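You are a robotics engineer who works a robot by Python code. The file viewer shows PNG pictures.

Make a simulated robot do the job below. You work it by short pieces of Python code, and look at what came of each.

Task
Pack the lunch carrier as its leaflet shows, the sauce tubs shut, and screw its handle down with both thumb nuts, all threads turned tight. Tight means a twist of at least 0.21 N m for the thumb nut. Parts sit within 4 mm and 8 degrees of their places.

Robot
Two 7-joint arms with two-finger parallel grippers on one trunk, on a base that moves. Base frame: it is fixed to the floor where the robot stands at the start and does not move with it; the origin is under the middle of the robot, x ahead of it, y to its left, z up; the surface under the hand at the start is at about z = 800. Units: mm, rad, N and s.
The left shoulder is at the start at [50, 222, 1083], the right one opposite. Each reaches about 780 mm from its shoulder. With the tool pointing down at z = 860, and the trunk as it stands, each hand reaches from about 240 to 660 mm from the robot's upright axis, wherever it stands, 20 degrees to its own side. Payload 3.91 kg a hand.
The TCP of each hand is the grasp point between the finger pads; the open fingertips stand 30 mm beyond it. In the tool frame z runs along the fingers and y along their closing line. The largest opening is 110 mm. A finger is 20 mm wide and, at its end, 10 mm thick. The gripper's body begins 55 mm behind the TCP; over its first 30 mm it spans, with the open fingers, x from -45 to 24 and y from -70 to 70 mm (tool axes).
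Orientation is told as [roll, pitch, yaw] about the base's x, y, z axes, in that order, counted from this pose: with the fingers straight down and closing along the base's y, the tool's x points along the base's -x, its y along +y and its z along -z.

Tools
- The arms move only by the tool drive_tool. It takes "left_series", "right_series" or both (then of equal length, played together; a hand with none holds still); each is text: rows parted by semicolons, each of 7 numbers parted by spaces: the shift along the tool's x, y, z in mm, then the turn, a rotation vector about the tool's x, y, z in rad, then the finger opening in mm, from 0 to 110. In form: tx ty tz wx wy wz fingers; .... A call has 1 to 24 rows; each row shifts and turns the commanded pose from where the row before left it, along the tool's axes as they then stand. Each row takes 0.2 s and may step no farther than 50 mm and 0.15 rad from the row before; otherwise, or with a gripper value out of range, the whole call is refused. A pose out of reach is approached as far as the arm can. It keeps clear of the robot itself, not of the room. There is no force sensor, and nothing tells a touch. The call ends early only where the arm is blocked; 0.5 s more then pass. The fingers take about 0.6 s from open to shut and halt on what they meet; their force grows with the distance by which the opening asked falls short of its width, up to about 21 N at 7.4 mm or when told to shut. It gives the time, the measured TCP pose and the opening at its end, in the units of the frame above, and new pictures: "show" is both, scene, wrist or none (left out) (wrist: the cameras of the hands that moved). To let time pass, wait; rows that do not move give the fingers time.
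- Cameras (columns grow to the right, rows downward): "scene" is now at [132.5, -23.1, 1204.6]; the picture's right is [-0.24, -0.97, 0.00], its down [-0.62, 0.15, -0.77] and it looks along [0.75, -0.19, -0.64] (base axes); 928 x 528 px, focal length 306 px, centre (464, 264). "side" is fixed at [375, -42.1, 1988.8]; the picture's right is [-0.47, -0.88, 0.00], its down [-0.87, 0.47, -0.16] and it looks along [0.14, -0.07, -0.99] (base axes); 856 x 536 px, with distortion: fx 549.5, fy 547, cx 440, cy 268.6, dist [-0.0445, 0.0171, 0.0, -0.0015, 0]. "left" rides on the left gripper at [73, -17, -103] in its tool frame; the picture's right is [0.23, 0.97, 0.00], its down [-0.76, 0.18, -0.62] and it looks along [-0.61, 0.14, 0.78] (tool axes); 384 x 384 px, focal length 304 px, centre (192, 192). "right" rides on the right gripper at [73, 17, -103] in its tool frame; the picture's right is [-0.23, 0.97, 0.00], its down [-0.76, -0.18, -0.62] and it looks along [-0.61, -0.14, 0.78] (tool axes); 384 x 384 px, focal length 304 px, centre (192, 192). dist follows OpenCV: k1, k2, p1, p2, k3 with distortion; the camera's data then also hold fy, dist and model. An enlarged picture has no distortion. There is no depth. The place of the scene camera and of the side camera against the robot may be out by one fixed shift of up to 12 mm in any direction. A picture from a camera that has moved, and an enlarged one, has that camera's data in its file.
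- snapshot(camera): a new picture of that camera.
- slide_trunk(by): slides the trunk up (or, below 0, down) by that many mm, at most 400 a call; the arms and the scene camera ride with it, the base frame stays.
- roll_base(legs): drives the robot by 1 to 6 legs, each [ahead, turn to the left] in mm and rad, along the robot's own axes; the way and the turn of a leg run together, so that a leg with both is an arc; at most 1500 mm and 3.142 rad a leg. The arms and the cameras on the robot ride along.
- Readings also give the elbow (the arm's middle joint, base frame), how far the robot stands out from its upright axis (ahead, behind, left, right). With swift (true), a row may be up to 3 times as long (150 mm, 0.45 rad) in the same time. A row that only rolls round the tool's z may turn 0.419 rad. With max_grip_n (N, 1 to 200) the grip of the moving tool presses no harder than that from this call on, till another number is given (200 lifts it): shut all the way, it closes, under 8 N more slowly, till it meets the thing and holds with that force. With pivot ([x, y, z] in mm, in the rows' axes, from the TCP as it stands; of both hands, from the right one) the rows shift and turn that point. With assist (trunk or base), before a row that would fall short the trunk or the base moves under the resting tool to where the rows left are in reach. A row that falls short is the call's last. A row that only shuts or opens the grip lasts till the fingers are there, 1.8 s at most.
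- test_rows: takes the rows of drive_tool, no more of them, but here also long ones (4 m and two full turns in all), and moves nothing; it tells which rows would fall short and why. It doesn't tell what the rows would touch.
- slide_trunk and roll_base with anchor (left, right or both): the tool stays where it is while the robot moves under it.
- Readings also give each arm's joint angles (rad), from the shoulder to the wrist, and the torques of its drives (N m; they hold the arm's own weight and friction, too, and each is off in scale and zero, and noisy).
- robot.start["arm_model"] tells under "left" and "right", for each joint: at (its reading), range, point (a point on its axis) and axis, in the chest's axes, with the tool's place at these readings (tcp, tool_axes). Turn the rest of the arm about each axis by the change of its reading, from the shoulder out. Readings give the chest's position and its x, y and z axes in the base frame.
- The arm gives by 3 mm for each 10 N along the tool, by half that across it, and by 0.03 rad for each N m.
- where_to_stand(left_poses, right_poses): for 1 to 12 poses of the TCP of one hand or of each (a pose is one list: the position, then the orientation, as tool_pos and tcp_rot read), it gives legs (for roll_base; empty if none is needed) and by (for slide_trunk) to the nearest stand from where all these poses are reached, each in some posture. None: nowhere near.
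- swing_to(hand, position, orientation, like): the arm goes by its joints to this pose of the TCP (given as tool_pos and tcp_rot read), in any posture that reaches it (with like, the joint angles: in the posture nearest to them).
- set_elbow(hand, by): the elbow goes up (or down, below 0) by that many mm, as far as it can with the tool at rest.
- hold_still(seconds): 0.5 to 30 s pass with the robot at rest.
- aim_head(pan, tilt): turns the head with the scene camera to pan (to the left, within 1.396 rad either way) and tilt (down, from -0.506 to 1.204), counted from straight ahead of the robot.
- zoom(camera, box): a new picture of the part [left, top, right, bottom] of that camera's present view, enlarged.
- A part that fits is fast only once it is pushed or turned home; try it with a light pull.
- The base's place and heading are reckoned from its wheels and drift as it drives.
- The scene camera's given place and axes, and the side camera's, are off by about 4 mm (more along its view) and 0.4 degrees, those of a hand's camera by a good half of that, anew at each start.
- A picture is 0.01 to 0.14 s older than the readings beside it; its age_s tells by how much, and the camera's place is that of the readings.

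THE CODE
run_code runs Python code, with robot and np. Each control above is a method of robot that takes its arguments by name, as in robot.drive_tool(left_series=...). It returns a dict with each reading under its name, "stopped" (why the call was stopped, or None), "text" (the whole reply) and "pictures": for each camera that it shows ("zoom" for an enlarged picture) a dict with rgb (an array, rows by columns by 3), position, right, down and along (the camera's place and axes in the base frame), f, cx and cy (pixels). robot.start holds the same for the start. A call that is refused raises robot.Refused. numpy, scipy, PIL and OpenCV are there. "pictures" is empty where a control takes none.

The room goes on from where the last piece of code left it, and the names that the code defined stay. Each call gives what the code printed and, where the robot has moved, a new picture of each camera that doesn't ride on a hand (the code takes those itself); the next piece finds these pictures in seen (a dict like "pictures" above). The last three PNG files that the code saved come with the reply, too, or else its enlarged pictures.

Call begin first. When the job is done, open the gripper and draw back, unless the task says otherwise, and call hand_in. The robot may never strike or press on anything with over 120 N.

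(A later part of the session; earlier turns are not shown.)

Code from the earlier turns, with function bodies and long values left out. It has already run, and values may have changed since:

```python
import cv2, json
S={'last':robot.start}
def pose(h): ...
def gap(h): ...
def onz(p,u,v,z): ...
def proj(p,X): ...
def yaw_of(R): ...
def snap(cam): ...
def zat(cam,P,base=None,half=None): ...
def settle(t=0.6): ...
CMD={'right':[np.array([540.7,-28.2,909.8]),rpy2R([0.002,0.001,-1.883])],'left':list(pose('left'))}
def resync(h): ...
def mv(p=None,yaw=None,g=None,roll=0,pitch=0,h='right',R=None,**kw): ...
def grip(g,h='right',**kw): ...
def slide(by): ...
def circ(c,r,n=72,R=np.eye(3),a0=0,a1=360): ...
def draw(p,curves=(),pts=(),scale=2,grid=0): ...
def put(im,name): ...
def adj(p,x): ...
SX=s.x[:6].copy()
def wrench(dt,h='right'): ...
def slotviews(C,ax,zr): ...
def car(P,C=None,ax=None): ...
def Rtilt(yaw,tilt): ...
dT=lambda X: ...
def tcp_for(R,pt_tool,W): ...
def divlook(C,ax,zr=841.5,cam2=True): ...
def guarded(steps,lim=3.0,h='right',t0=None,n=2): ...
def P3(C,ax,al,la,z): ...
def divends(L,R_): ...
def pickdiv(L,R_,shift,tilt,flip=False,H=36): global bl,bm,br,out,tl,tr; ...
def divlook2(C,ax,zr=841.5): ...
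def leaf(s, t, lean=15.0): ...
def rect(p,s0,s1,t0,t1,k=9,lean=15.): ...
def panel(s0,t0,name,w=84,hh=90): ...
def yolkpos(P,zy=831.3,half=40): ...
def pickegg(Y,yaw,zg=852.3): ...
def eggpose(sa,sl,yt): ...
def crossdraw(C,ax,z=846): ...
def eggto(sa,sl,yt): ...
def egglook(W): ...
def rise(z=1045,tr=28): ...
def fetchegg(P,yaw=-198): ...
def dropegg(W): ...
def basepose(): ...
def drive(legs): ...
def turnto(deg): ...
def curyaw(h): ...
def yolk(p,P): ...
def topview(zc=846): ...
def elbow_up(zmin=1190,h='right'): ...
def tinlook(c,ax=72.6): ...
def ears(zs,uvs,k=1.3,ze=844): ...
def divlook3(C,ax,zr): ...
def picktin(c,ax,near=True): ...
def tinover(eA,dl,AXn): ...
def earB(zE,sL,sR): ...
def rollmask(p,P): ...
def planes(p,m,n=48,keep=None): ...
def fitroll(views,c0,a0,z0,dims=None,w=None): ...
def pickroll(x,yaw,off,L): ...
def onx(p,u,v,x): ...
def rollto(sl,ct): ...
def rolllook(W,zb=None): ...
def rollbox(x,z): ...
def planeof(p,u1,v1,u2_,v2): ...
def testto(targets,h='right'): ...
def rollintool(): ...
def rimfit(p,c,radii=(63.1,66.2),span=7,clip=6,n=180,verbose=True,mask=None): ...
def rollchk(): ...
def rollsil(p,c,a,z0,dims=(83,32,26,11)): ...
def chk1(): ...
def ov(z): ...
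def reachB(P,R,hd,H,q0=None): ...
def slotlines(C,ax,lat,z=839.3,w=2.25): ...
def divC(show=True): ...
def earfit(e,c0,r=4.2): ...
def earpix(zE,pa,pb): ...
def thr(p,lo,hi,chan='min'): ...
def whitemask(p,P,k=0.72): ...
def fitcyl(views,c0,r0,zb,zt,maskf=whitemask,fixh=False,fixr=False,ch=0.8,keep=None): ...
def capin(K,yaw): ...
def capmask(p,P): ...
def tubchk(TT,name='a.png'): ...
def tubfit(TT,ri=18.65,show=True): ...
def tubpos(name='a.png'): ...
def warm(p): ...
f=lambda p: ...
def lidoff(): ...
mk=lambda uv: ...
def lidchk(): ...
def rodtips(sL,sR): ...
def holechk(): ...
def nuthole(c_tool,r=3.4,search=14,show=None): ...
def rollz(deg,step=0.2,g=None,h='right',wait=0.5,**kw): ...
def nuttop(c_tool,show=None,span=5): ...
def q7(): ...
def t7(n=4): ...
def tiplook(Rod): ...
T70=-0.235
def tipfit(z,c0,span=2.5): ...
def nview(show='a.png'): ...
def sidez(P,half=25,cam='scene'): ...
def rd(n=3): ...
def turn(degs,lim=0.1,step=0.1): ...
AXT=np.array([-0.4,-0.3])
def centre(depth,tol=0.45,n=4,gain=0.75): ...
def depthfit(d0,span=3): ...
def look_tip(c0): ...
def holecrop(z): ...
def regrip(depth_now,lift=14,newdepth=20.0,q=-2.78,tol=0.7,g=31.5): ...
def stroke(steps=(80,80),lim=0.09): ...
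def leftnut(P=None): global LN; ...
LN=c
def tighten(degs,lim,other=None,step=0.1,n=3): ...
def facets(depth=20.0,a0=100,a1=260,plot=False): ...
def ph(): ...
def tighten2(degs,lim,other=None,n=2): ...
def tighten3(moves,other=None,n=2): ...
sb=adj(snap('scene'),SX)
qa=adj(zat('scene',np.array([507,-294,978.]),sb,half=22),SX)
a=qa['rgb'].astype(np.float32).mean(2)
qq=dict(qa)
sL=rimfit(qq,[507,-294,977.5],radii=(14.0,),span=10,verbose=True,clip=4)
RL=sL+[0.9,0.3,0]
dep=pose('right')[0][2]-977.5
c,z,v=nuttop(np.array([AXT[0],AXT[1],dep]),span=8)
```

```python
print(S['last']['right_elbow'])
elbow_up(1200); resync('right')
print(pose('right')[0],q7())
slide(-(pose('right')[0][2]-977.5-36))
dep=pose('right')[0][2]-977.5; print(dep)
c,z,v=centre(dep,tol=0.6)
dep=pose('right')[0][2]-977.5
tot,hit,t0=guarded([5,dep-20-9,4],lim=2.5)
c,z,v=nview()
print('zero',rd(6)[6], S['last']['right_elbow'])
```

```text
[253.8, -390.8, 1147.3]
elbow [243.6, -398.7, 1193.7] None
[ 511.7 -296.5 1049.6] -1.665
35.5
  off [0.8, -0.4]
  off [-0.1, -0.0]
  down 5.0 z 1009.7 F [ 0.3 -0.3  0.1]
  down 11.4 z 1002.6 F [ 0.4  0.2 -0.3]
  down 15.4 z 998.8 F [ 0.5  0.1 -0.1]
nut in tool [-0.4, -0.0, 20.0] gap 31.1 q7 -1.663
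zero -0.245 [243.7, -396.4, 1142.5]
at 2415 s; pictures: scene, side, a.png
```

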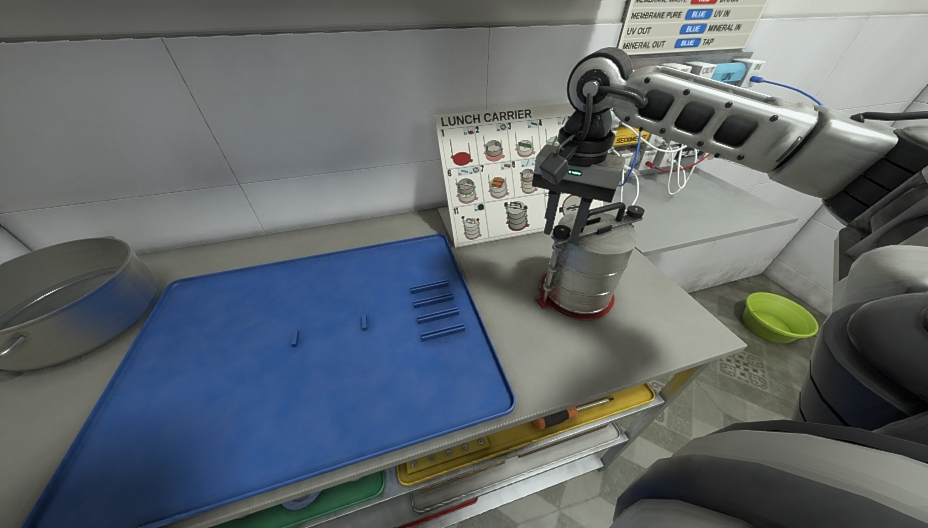

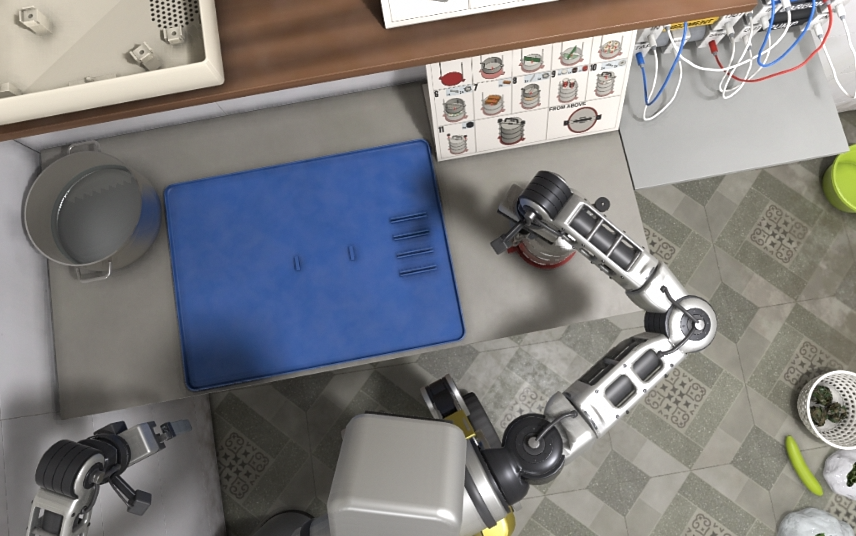

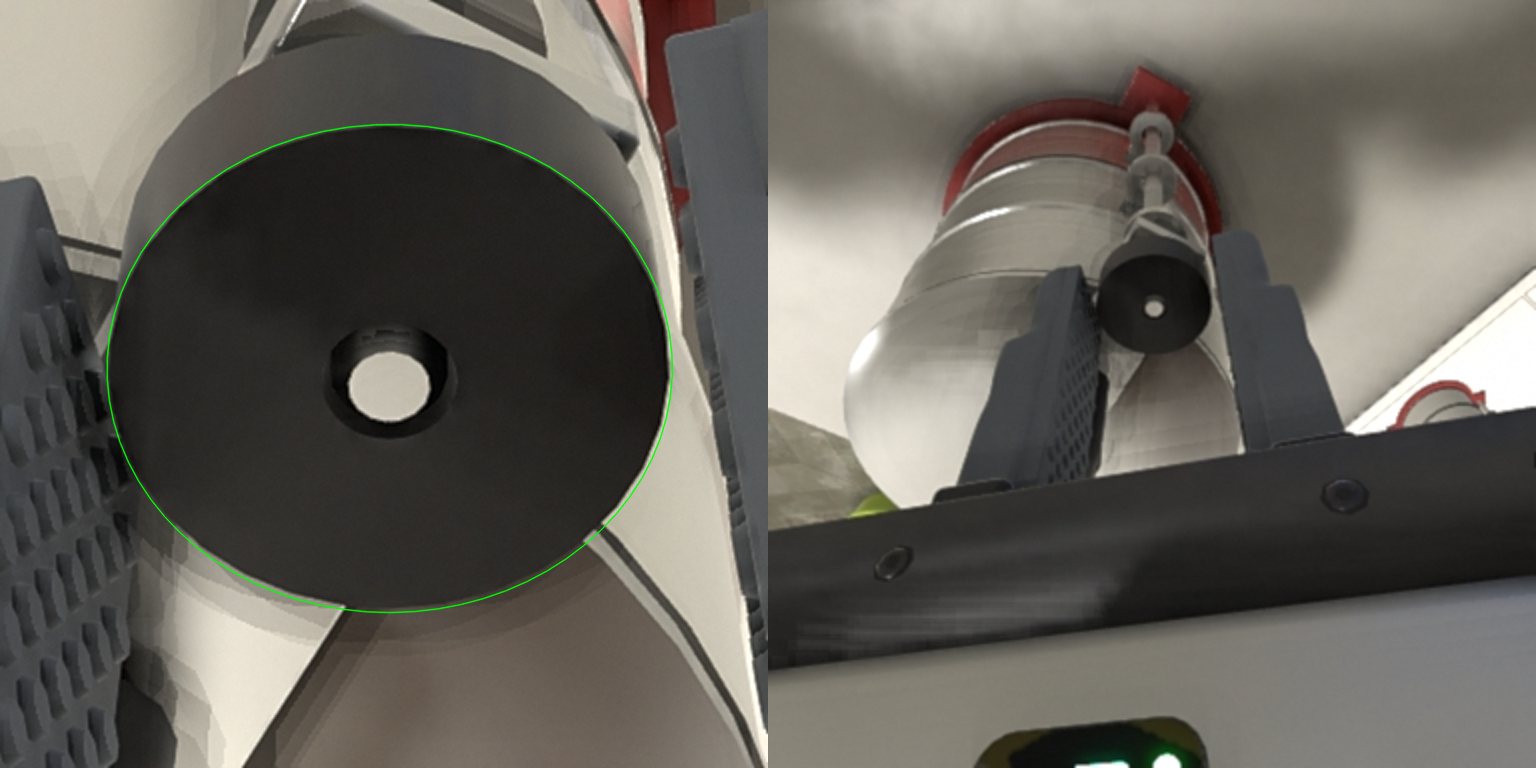

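```python
slide(-1.0)
q=sidez([482,-462,977.5],30); put(q['rgb'].astype(np.uint8),'b.png')
LN=onz(q,464,264,977.5)
a=q['rgb'].astype(np.float32).mean(2); qq=dict(q); qq['rgb']=np.dstack([np.log(a+6)*50]*3)
LN=rimfit(qq,LN,radii=(14.0,),span=12,verbose=True,clip=4)
put(draw(q,[circ(LN,14)],scale=1),'b.png')
grip(0)
hit=tighten3([(8,4)]*6,leftnut)
c,z,v=nview()
```

```text
rim [477.92, -465.5, 977.5] score 80.7
gap 27.0
+8/4 q7 -1.529 [0.26, 0.14, 0.03] slip 1.5 (amp 0.036) other [0.0, 0.1] gap 27.0
+8/4 q7 -1.391 [0.22, 0.13, 0.07] slip 6.0 (amp 0.035) other [-0.1, 0.1] gap 27.0
+8/4 q7 -1.246 [0.22, 0.13, 0.05] slip 2.1 (amp 0.018) other [-0.2, 0.0] gap 26.6
+8/4 q7 -1.108 [0.13, 0.06, 0.01] slip -0.6 (amp 0.030) other [-0.1, 0.0] gap 26.7
+8/4 q7 -0.970 [0.03, -0.06, -0.04] slip 1.8 (amp 0.086) other [-0.2, 0.1] gap 25.7
+8/4 q7 -0.833 [0.18, 0.15, 0.07] slip -1.1 (amp 0.039) other [-0.2, 0.0] gap 25.3
nut in tool [-0.8, 0.1, 20.0] gap 25.3 q7 -0.833
at 2430 s; pictures: scene, side, b.png, a.png
```

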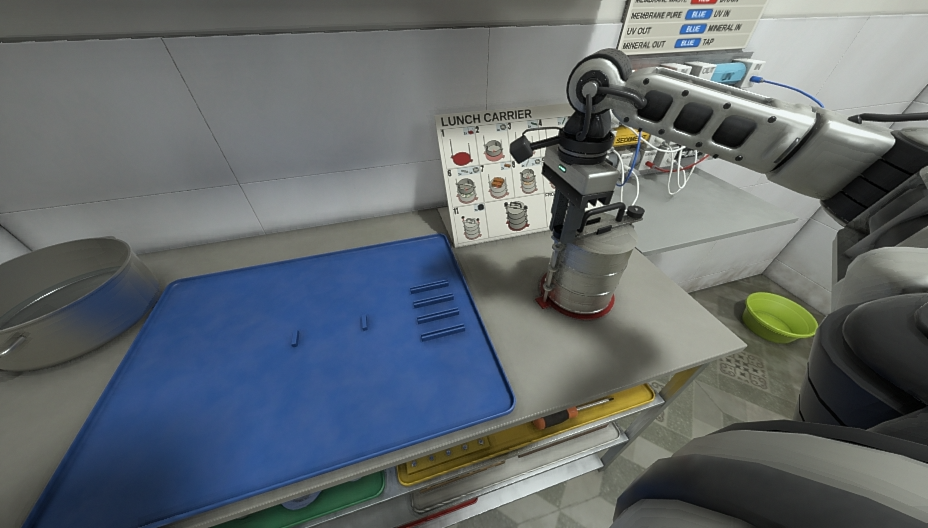

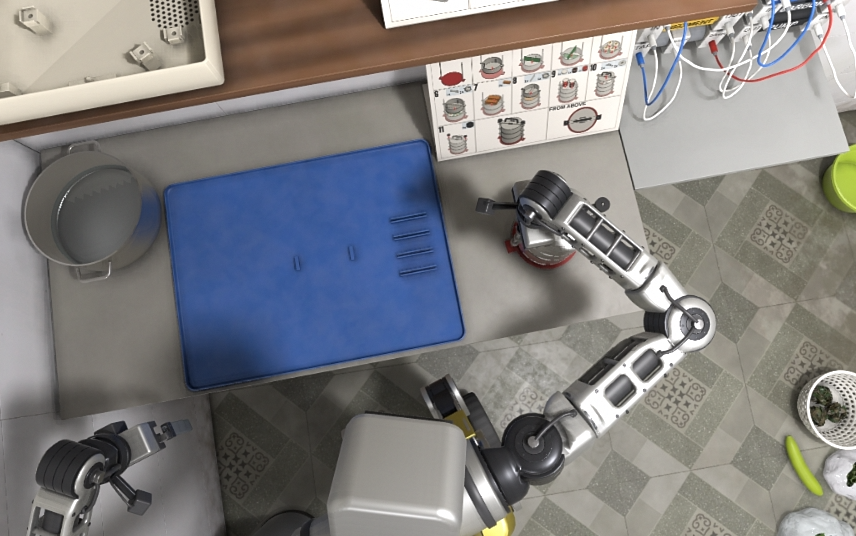

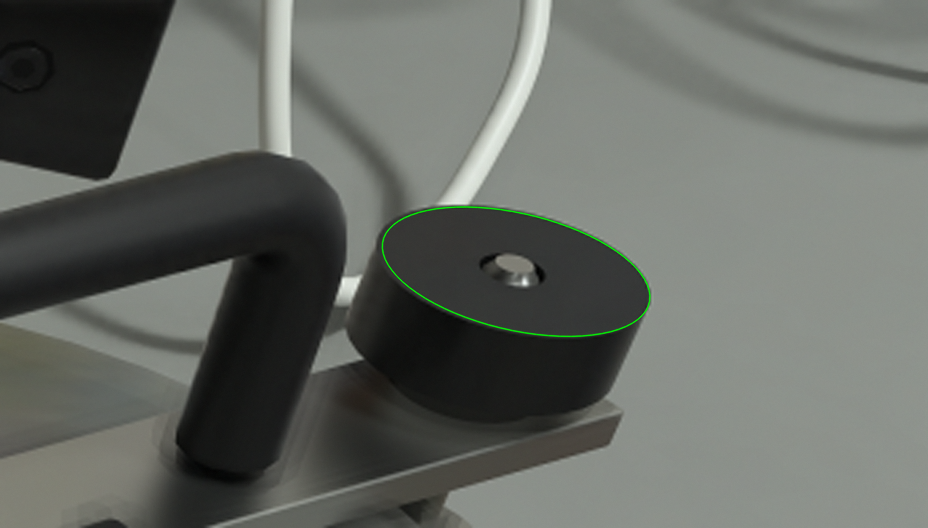

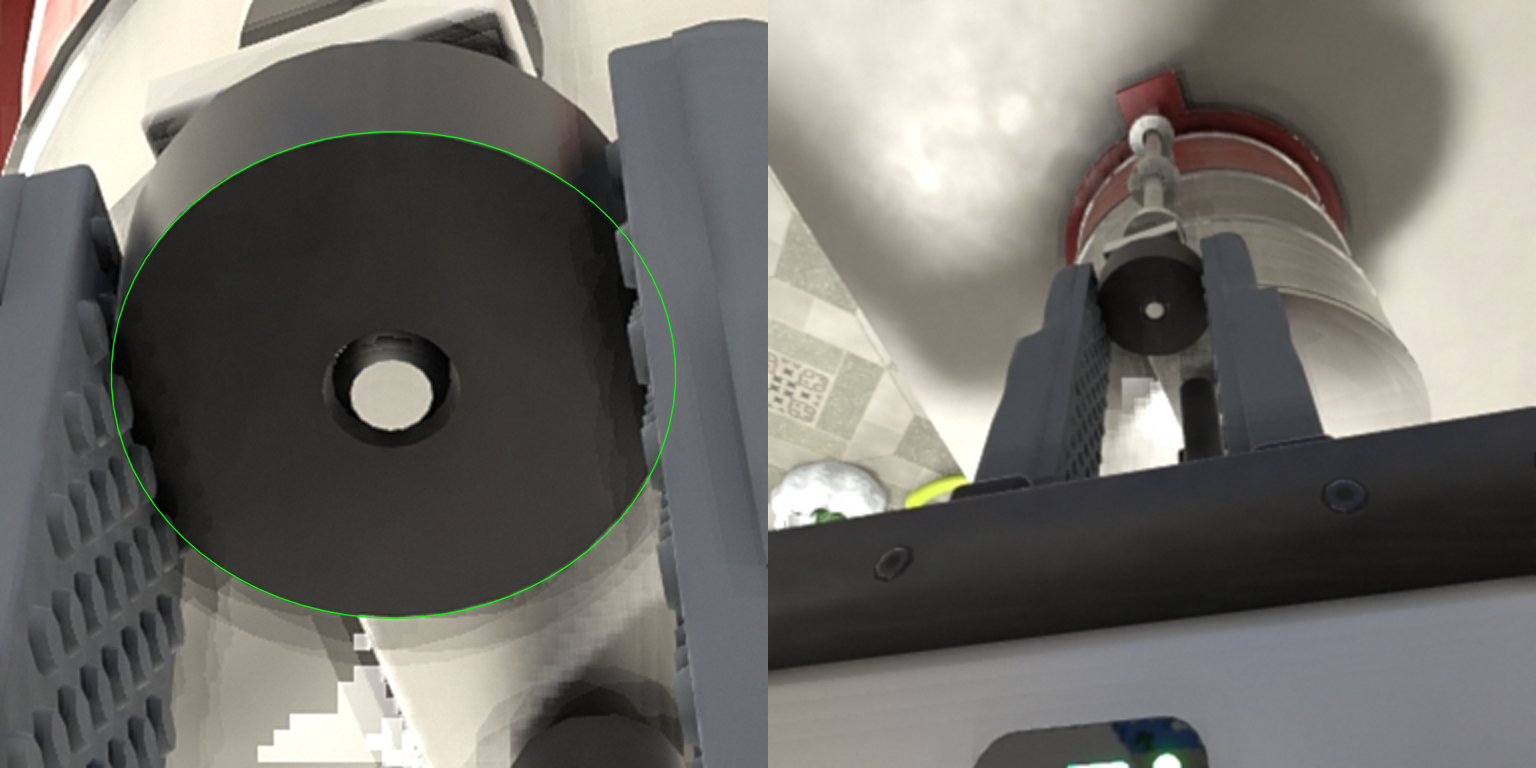

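```python
def facets2(depth=20.0):
    c,z,v=nuttop(np.array([AXT[0],AXT[1],depth]))
    g=cv2.GaussianBlur(np.log(z['rgb'].astype(np.float32).mean(2)+10),(0,0),0.8)
    out=[]
    for (a0,a1,dz) in ((-45,60,0),(-35,50,10),(125,235,0)):
        th=np.radians(np.arange(a0,a1,0.5)); rs=np.arange(13.3,14.7,0.02)
        P=(c+[0,0,dz])[None,None,:]+np.stack([np.cos(th)[:,None]*rs[None],np.sin(th)[:,None]*rs[None],np.zeros((len(th),len(rs)))],-1)
        uv=(proj(z,P.reshape(-1,3))-0.5).astype(np.float32).reshape(len(th),len(rs),2)
        I=cv2.remap(g,uv[...,0],uv[...,1],cv2.INTER_CUBIC)
        Gd=np.abs(np.gradient(I,axis=1)); D=Gd**4; r=(D*rs).sum(1)/D.sum(1); w=np.minimum(Gd.max(1),np.percentile(Gd.max(1),60))
        x=th-th.mean(); B=np.c_[np.vander(x,4),np.cos(32*th),np.sin(32*th)]
        ww=w.copy()
        for it in range(6):
            co=np.linalg.lstsq(B*ww[:,None],r*ww,rcond=None)[0]; res=r-B@co; ww=w/np.sqrt(1+(res/0.03)**2)**1.5
        out.append((np.degrees(np.arctan2(-co[-1],co[-2]))/32, np.hypot(co[-1],co[-2]), np.median(np.abs(res))))
    return np.array(out)
def tighten4(moves,other=None,n=2):
    f0=facets2()
    for d,rows in moves:
        qa_=q7()
        r=rollz(d,step=np.radians(abs(d))/rows+1e-6,wait=0); T=[r['right_joint torques'][6]-T70]
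        T+=[settle(0.5)['right_joint torques'][6]-T70 for k in range(n)]
        f1=facets2(); s=(f1[:,0]-f0[:,0]-d/2+5.625)%11.25-5.625+d/2; f0=f1
        o=np.zeros(3)
        if other is not None: o=other()[0]-LN
        print('+%.1f q7 %.3f'%(np.degrees(q7()-qa_),q7()),np.round(T,2).tolist(),'slip',np.round(s,1).tolist(),'amp',np.round(f1[:,1],3).tolist(),'res',np.round(f1[:,2],3).tolist(),'other',np.round(o[:2],1).tolist(),'gap',gap('right'))
        if S['bad'] or np.linalg.norm(o)>5: return True
    return False
print(np.round(facets2(),3).tolist())
hit=tighten4([(8,4)]*6,leftnut)
c,z,v=nview()
```

```text
[[-0.524, 0.026, 0.006], [-0.087, 0.03, 0.013], [-1.348, 0.026, 0.012]]
+7.9 q7 -0.695 [0.24, 0.13, 0.12] slip [-0.3, -0.5, 1.5] amp [0.026, 0.023, 0.03] res [0.006, 0.015, 0.009] other [-0.3, -0.1] gap 25.3
+8.1 q7 -0.553 [0.24, 0.12, 0.02] slip [0.8, -0.6, -0.9] amp [0.027, 0.024, 0.028] res [0.007, 0.04, 0.009] other [-0.2, 0.0] gap 25.3
+7.8 q7 -0.417 [0.04, 0.1, 0.04] slip [-0.6, 1.9, 0.9] amp [0.026, 0.025, 0.022] res [0.006, 0.054, 0.008] other [-0.4, 0.1] gap 25.3
+7.9 q7 -0.279 [0.22, 0.18, 0.09] slip [0.0, 4.8, 0.2] amp [0.026, 0.071, 0.027] res [0.006, 0.074, 0.006] other [-0.4, -0.2] gap 25.3
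+8.4 q7 -0.133 [0.19, 0.14, 0.09] slip [0.1, 4.8, 0.2] amp [0.027, 0.034, 0.029] res [0.005, 0.036, 0.006] other [-0.4, -0.1] gap 25.3
+7.6 q7 0.000 [0.24, 0.27, 0.14] slip [0.3, 0.3, 0.1] amp [0.027, 0.03, 0.026] res [0.006, 0.02, 0.006] other [-0.2, 0.3] gap 25.1
nut in tool [-0.7, -0.1, 20.0] gap 25.1 q7 0.0
at 2443 s; pictures: scene, side, a.png
```

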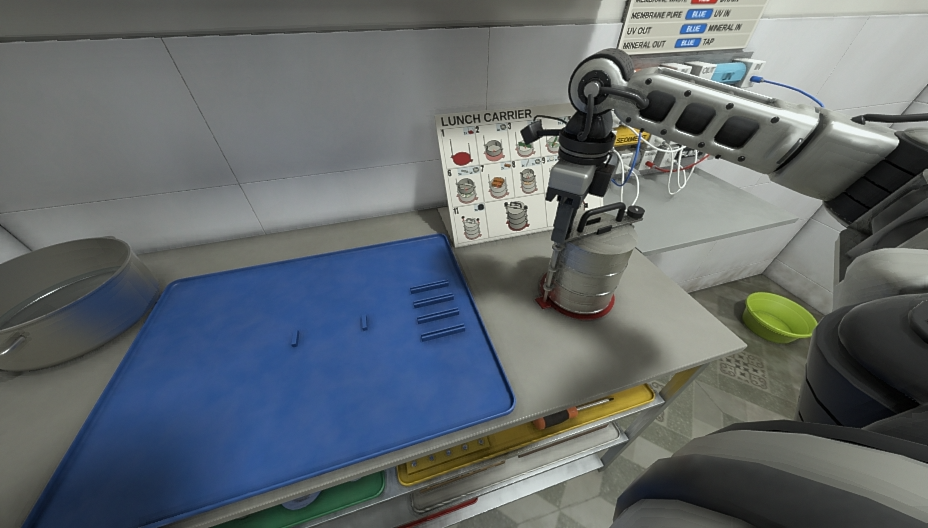

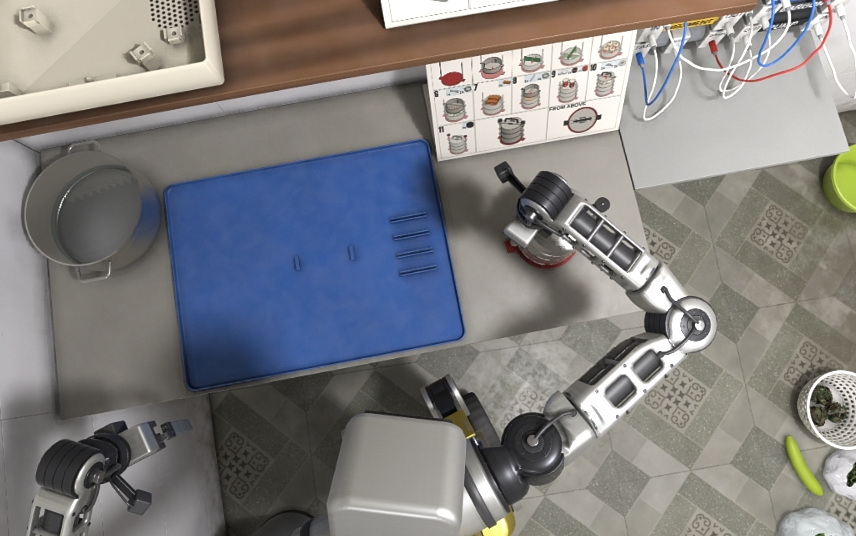

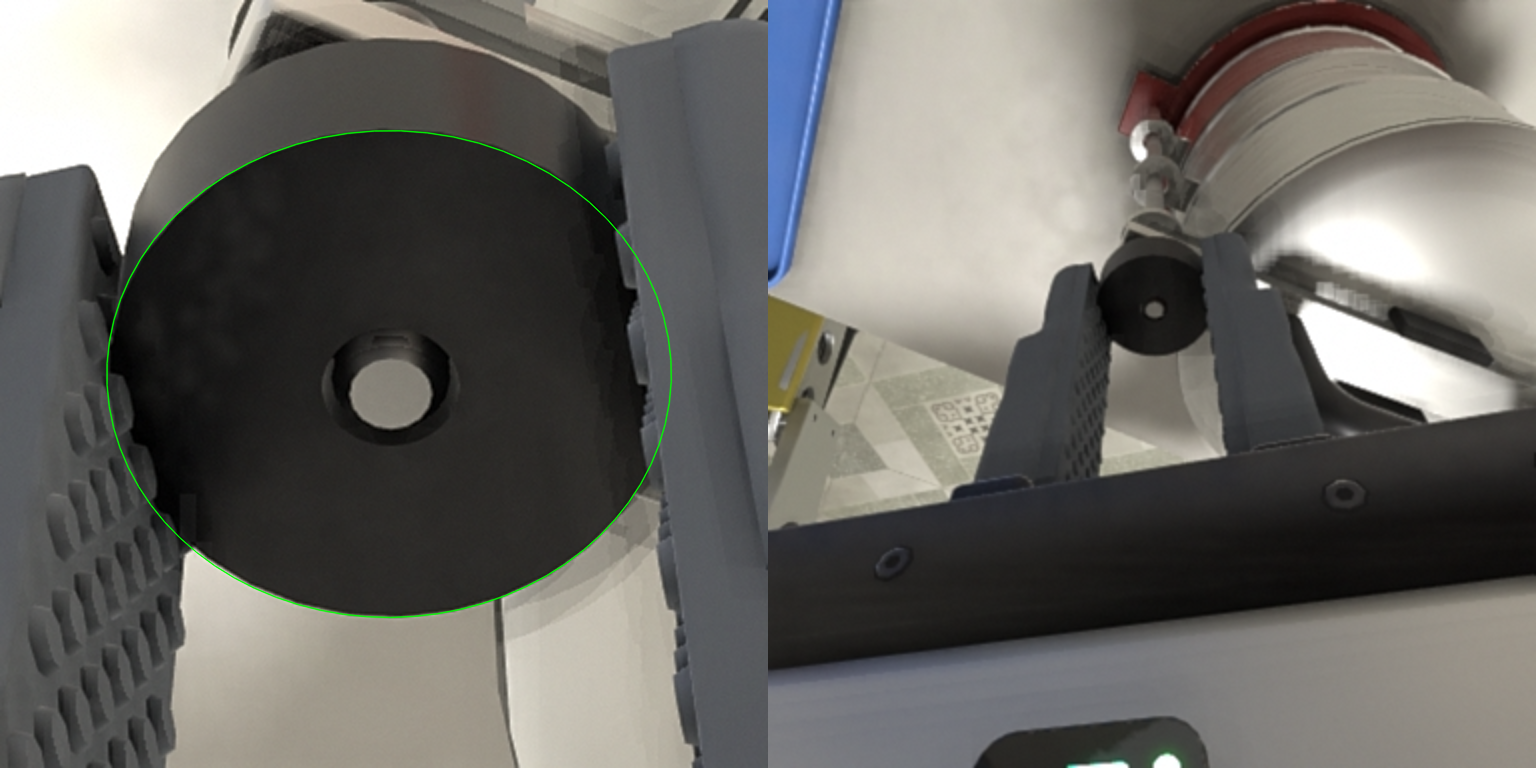

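```python
hit=tighten4([(8,4)]*8,leftnut,n=3)
c,z,v=nview()
```

```text
+8.0 q7 0.140 [0.22, 0.18, 0.14, 0.09] slip [0.7, 0.9, -0.1] amp [0.026, 0.029, 0.024] res [0.006, 0.047, 0.006] other [-0.3, 0.0] gap 25.1
+8.3 q7 0.284 [0.3, 0.16, 0.09, 0.08] slip [0.3, 8.4, -0.3] amp [0.027, 0.064, 0.025] res [0.005, 0.082, 0.007] other [-0.5, 0.1] gap 25.1
+8.0 q7 0.424 [0.09, 0.07, 0.06, 0.1] slip [0.1, 3.6, -0.0] amp [0.027, 0.031, 0.025] res [0.005, 0.024, 0.007] other [-0.4, 0.0] gap 25.1
+8.1 q7 0.565 [0.3, 0.14, 0.05, 0.04] slip [-0.1, 0.6, 0.0] amp [0.026, 0.031, 0.025] res [0.006, 0.026, 0.006] other [-0.5, 0.0] gap 25.1
+8.0 q7 0.705 [0.32, 0.13, 0.1, 0.02] slip [0.3, -1.1, 0.3] amp [0.027, 0.031, 0.025] res [0.007, 0.023, 0.006] other [-0.5, 0.0] gap 25.1
+7.9 q7 0.843 [0.36, 0.18, 0.09, 0.03] slip [0.5, 1.5, 0.5] amp [0.026, 0.03, 0.027] res [0.006, 0.045, 0.007] other [-0.6, 0.0] gap 25.5
+8.2 q7 0.986 [0.36, 0.18, 0.15, 0.12] slip [0.2, -0.4, 0.2] amp [0.024, 0.025, 0.028] res [0.007, 0.019, 0.008] other [-0.6, 0.2] gap 25.5
+7.8 q7 1.122 [0.34, 0.22, 0.06, 0.13] slip [0.3, 0.1, 0.2] amp [0.026, 0.026, 0.026] res [0.007, 0.014, 0.007] other [-0.6, 0.3] gap 25.5
nut in tool [-0.6, 0.1, 20.0] gap 25.5 q7 1.122
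at 2465 s; pictures: scene, side, a.png
```

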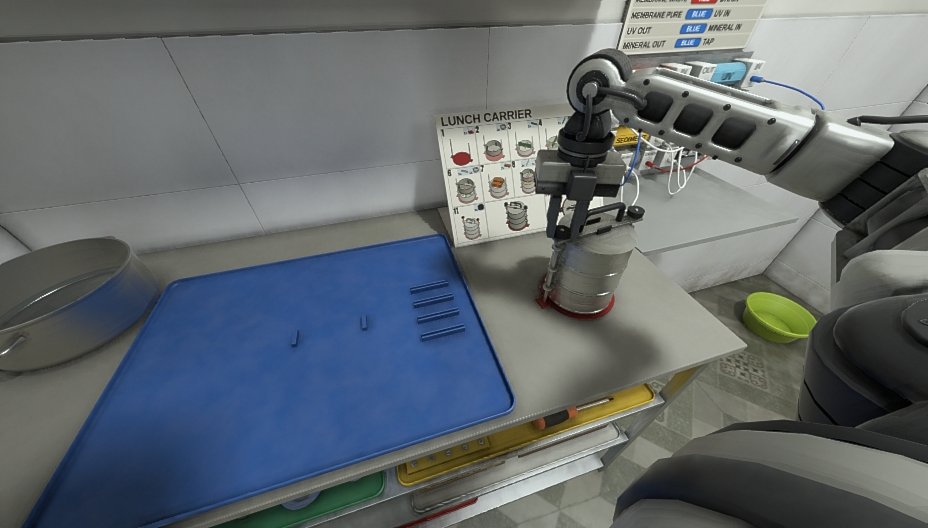

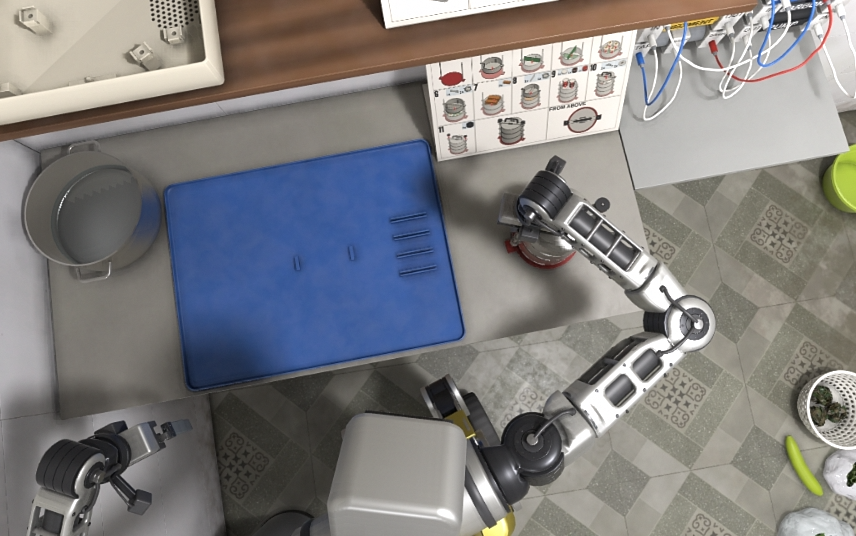

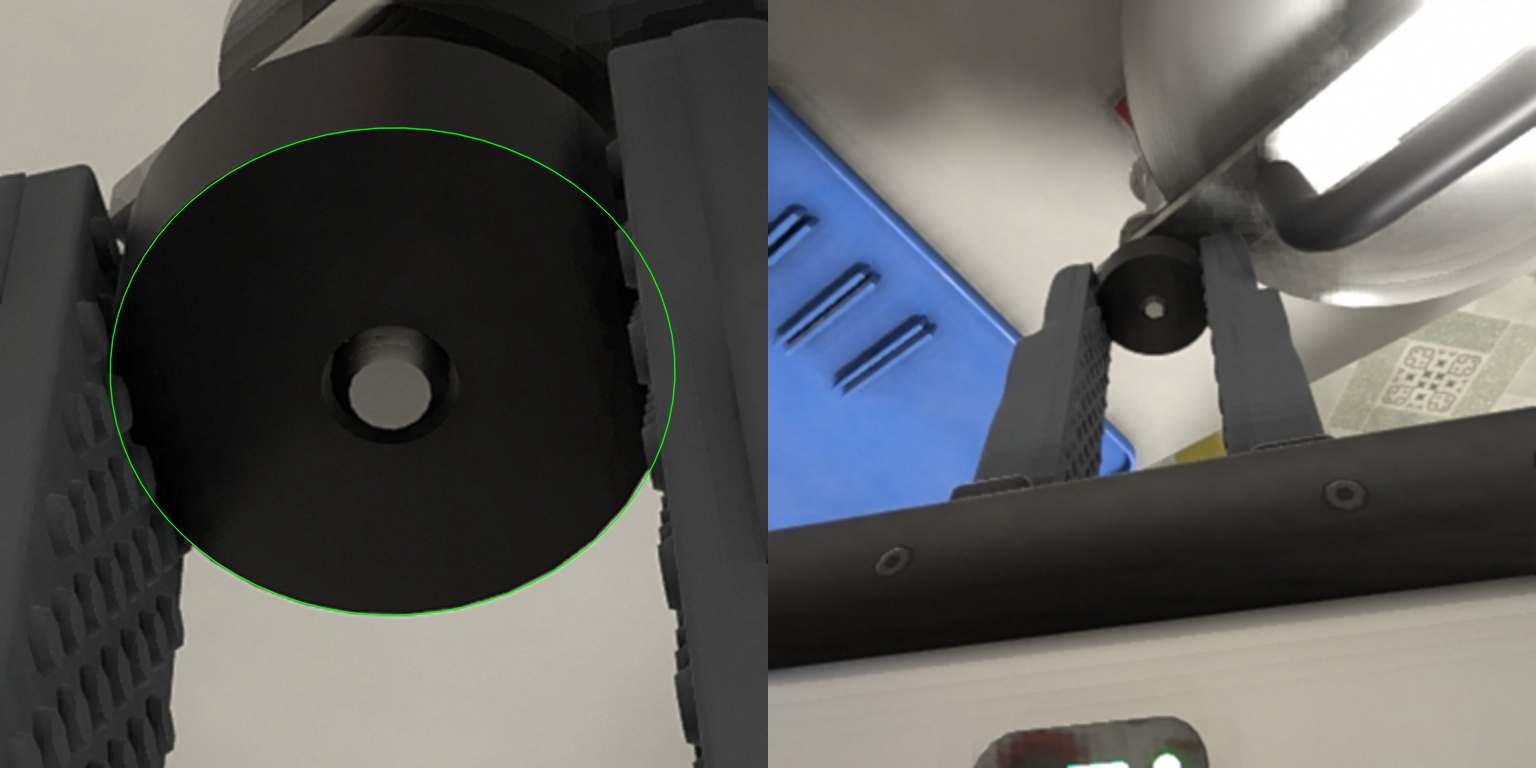

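```python
hit=tighten4([(8,4)]*11,leftnut,n=3)
c,z,v=nview()
```

```text
+8.0 q7 1.262 [0.34, 0.18, 0.08, 0.07] slip [-0.1, 0.4, 0.6] amp [0.026, 0.028, 0.026] res [0.007, 0.01, 0.006] other [-0.7, 0.3] gap 25.5
+7.9 q7 1.400 [0.32, 0.22, 0.16, 0.08] slip [0.3, 0.0, 0.1] amp [0.025, 0.028, 0.026] res [0.008, 0.009, 0.007] other [-0.8, 0.4] gap 25.5
+8.0 q7 1.539 [0.34, 0.22, 0.14, 0.12] slip [0.1, -0.1, 0.1] amp [0.025, 0.025, 0.027] res [0.009, 0.01, 0.006] other [-0.8, 0.2] gap 25.5
+8.0 q7 1.679 [0.4, 0.26, 0.15, 0.08] slip [-0.1, 0.2, 0.1] amp [0.026, 0.027, 0.025] res [0.011, 0.011, 0.006] other [-0.8, 0.1] gap 25.5
+8.2 q7 1.822 [0.42, 0.22, 0.2, 0.14] slip [0.1, 0.0, 0.0] amp [0.023, 0.028, 0.026] res [0.01, 0.011, 0.007] other [-1.0, 0.1] gap 25.5
+7.7 q7 1.957 [0.4, 0.2, 0.12, 0.05] slip [-0.0, 0.2, 0.1] amp [0.025, 0.028, 0.027] res [0.011, 0.009, 0.007] other [-1.2, 0.3] gap 25.5
+8.1 q7 2.098 [0.42, 0.24, 0.14, 0.06] slip [0.3, -0.2, -0.1] amp [0.024, 0.026, 0.026] res [0.008, 0.008, 0.007] other [-1.2, 0.2] gap 25.5
+7.9 q7 2.236 [0.34, 0.36, 0.28, 0.22] slip [4.8, 4.8, 4.6] amp [0.028, 0.026, 0.026] res [0.007, 0.007, 0.008] other [-1.5, 0.3] gap 25.9
+8.1 q7 2.377 [0.28, 0.27, 0.32, 0.26] slip [7.8, 7.7, 8.8] amp [0.026, 0.035, 0.025] res [0.007, 0.054, 0.008] other [-1.7, 0.5] gap 26.8
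+7.7 q7 2.512 [0.19, 0.14, 0.15, 0.14] slip [7.9, 8.3, 8.3] amp [0.026, 0.026, 0.027] res [0.007, 0.009, 0.006] other [-1.5, 0.5] gap 26.8
+8.2 q7 2.655 [0.09, 0.07, 0.01, 0.05] slip [8.2, 8.4, 8.1] amp [0.026, 0.027, 0.028] res [0.006, 0.011, 0.006] other [-1.5, 0.5] gap 26.7
nut in tool [-0.7, -0.1, 20.0] gap 26.7 q7 2.655
at 2493 s; pictures: scene, side, a.png
```

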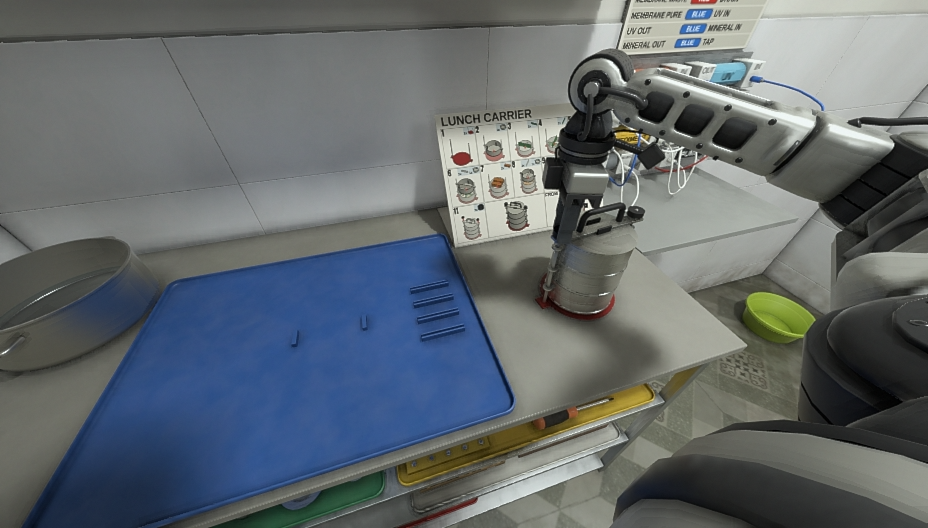

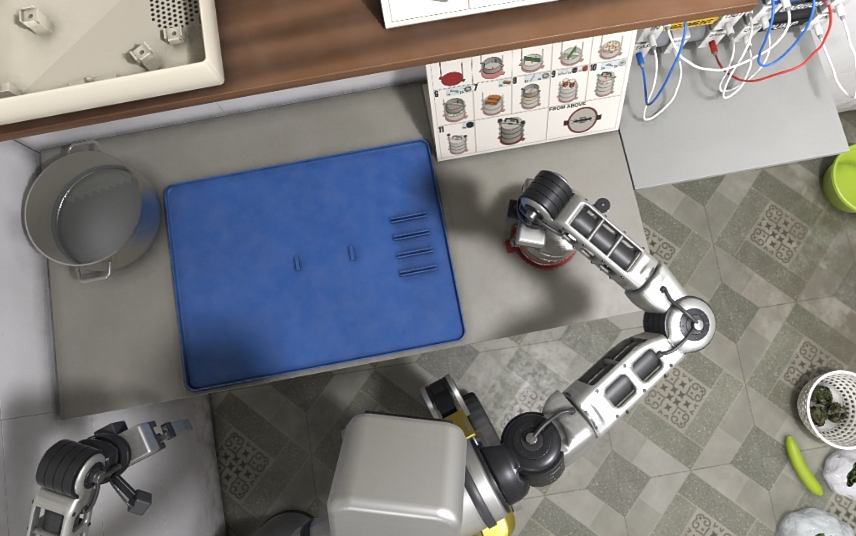

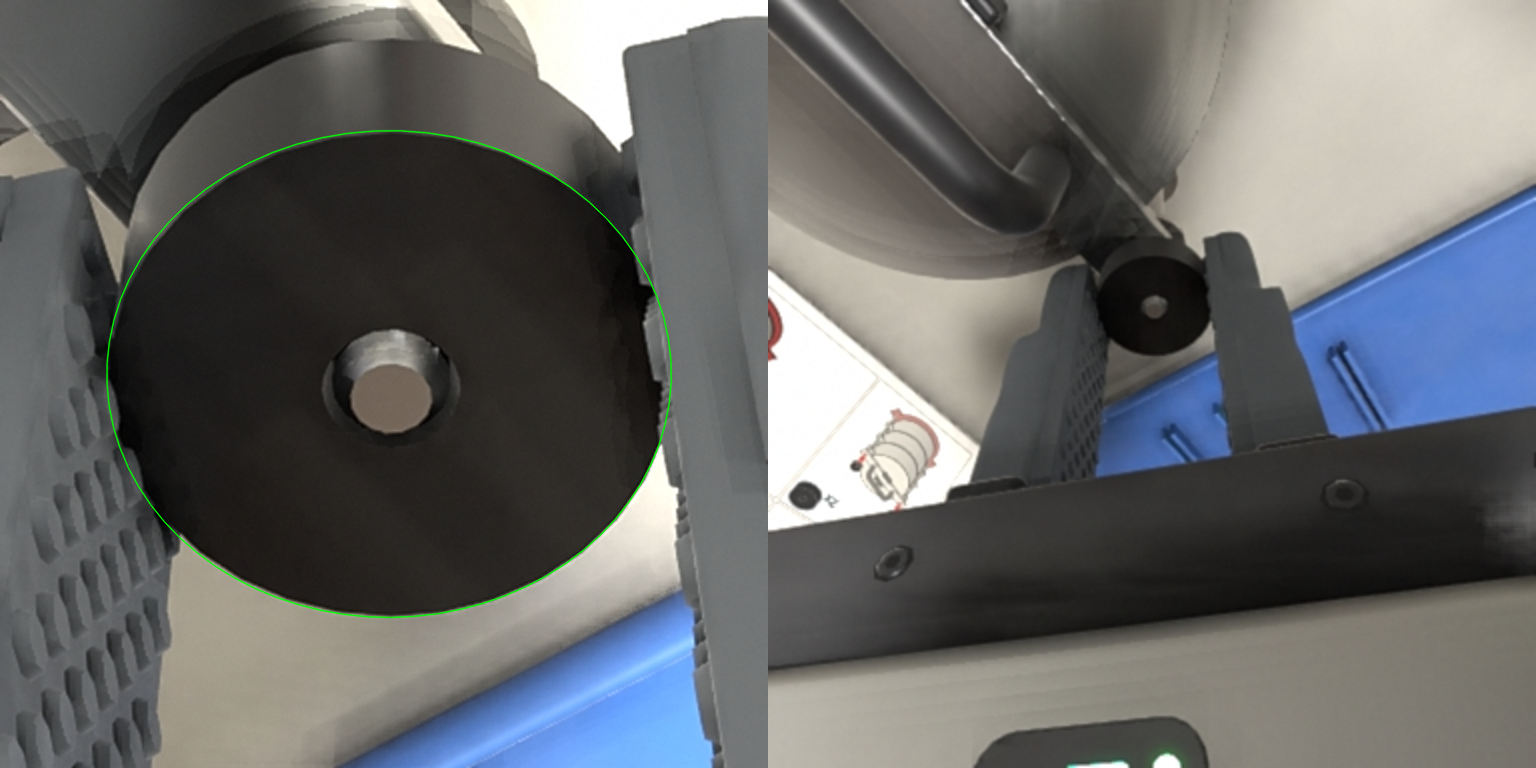

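```python
grip(31.5); slide(14)
rollz(-np.degrees(q7()+1.9),step=0.25)
for i in range(6):
    r=rollz(8,step=np.radians(8)/4+1e-6,wait=0); T=[r['right_joint torques'][6]-T70]
    T+=[settle(0.5)['right_joint torques'][6]-T70 for k in range(3)]
    print('free',np.round(T,2).tolist())
rollz(-48,step=0.25)
c,z,v=centre(34.0,tol=0.6)
tot,hit,t0=guarded([3.5,6.5,4],lim=2.5)
c,z,v=nview()
```

```text
gap 31.8
free [0.01, -0.04, -0.05, -0.06]
free [0.01, 0.0, -0.02, -0.02]
free [0.0, -0.01, 0.02, -0.03]
free [0.03, -0.02, -0.02, -0.01]
free [0.03, -0.06, 0.0, -0.01]
free [0.05, -0.02, -0.03, 0.0]
  off [-0.2, 0.4]
  down 3.5 z 1008.2 F [0.  0.3 0.2]
  down 10.0 z 1000.4 F [-0.   0.3 -0.2]
  down 14.0 z 996.9 F [-0.1  0.3  0. ]
nut in tool [-0.6, -0.1, 20.0] gap 31.8 q7 -1.894
at 2527 s; pictures: scene, side, a.png
```

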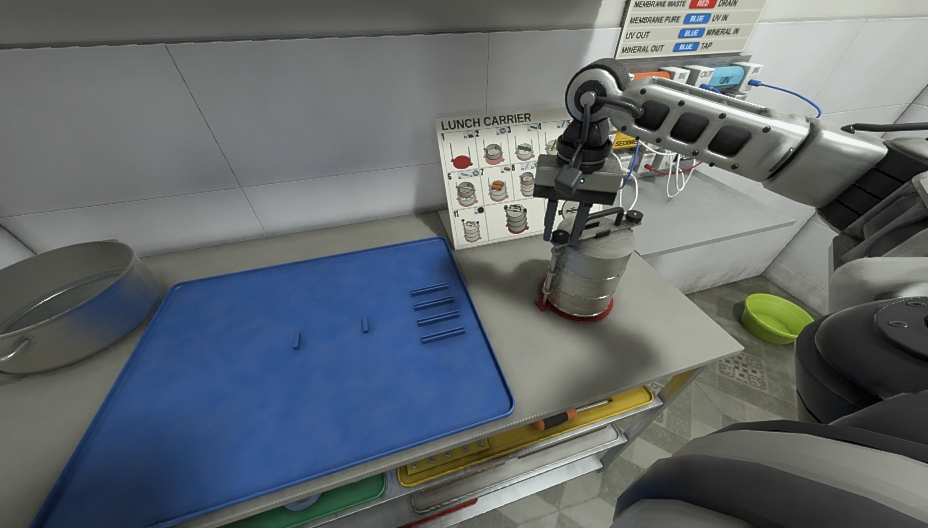

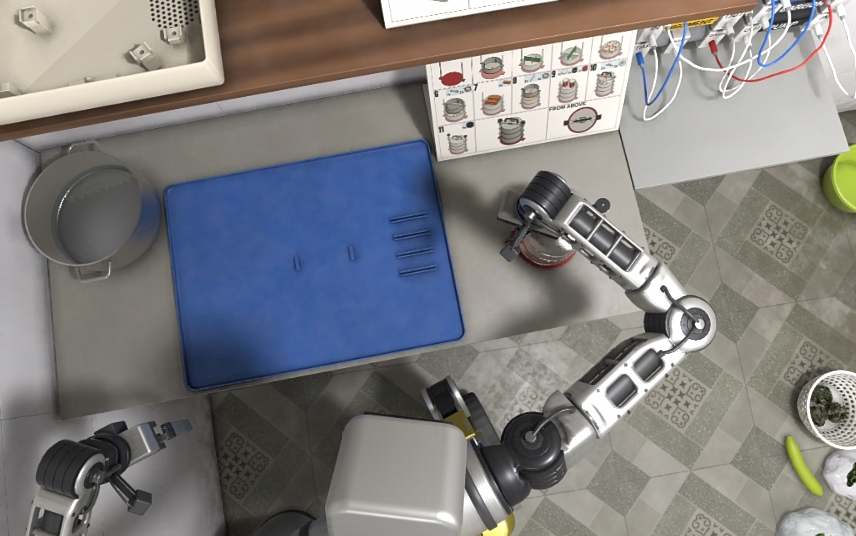

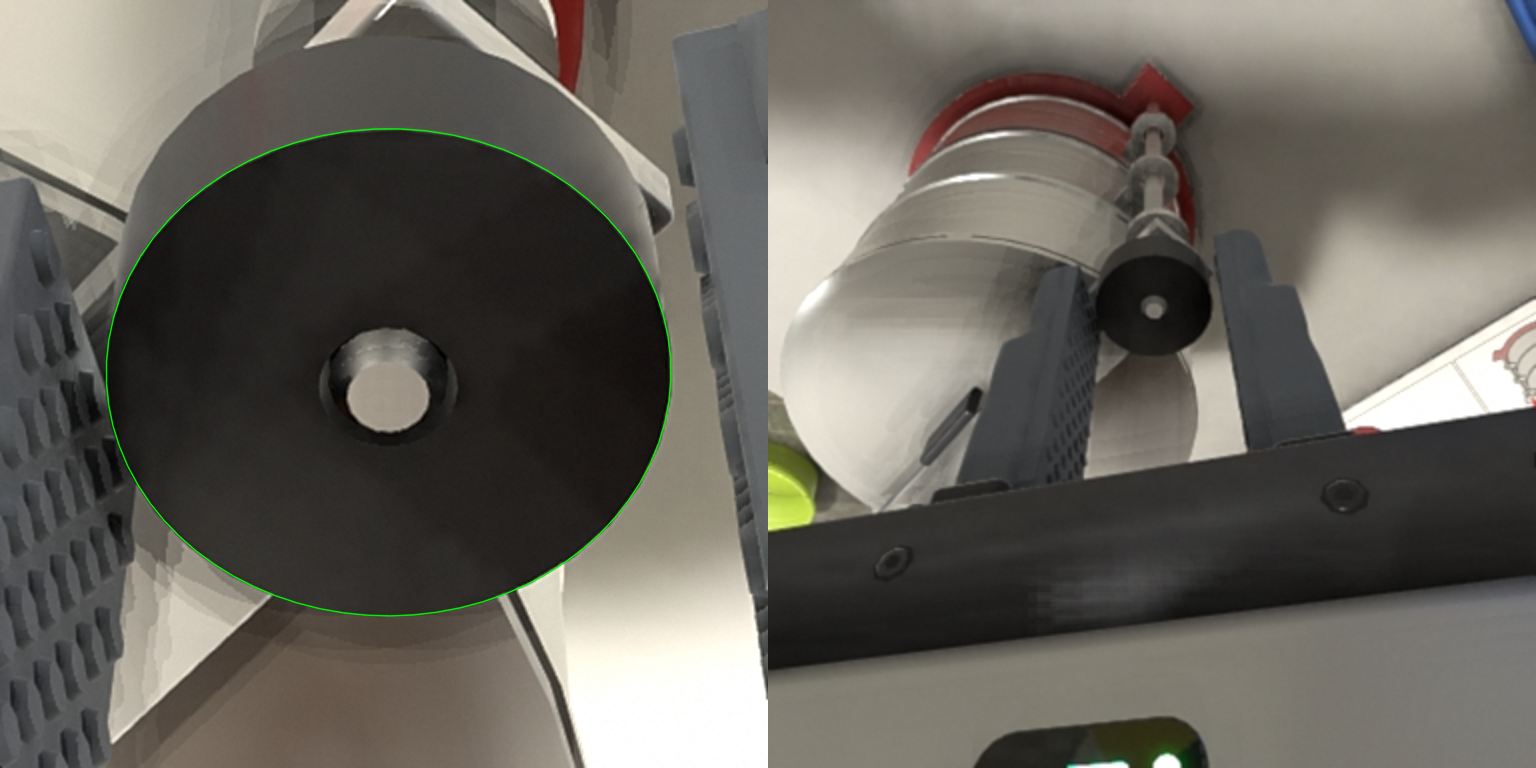

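```python
grip(0)
c,q=leftnut(); LN=c
hit=tighten4([(3,2),(3,2),(8,4)],leftnut,n=3)
grip(31.5)
c,z,v=nview()
```

```text
gap 25.7
+2.6 q7 -1.847 [0.24, 0.19, 0.16, 0.16] slip [2.5, 6.9, 2.4] amp [0.027, 0.022, 0.026] res [0.006, 0.058, 0.018] other [-0.1, 0.2] gap 25.4
+2.8 q7 -1.799 [0.36, 0.38, 0.42, 0.32] slip [2.7, -1.8, 2.7] amp [0.024, 0.032, 0.024] res [0.006, 0.088, 0.018] other [-0.2, 0.1] gap 25.4
+8.1 q7 -1.658 [0.32, 0.26, 0.24, 0.24] slip [8.0, 0.5, 8.1] amp [0.027, 0.034, 0.025] res [0.006, 0.019, 0.014] other [-0.3, 0.3] gap 26.3
gap 31.5
nut in tool [-0.1, 0.1, 20.0] gap 31.5 q7 -1.649
at 2536 s; pictures: scene, side, a.png
```

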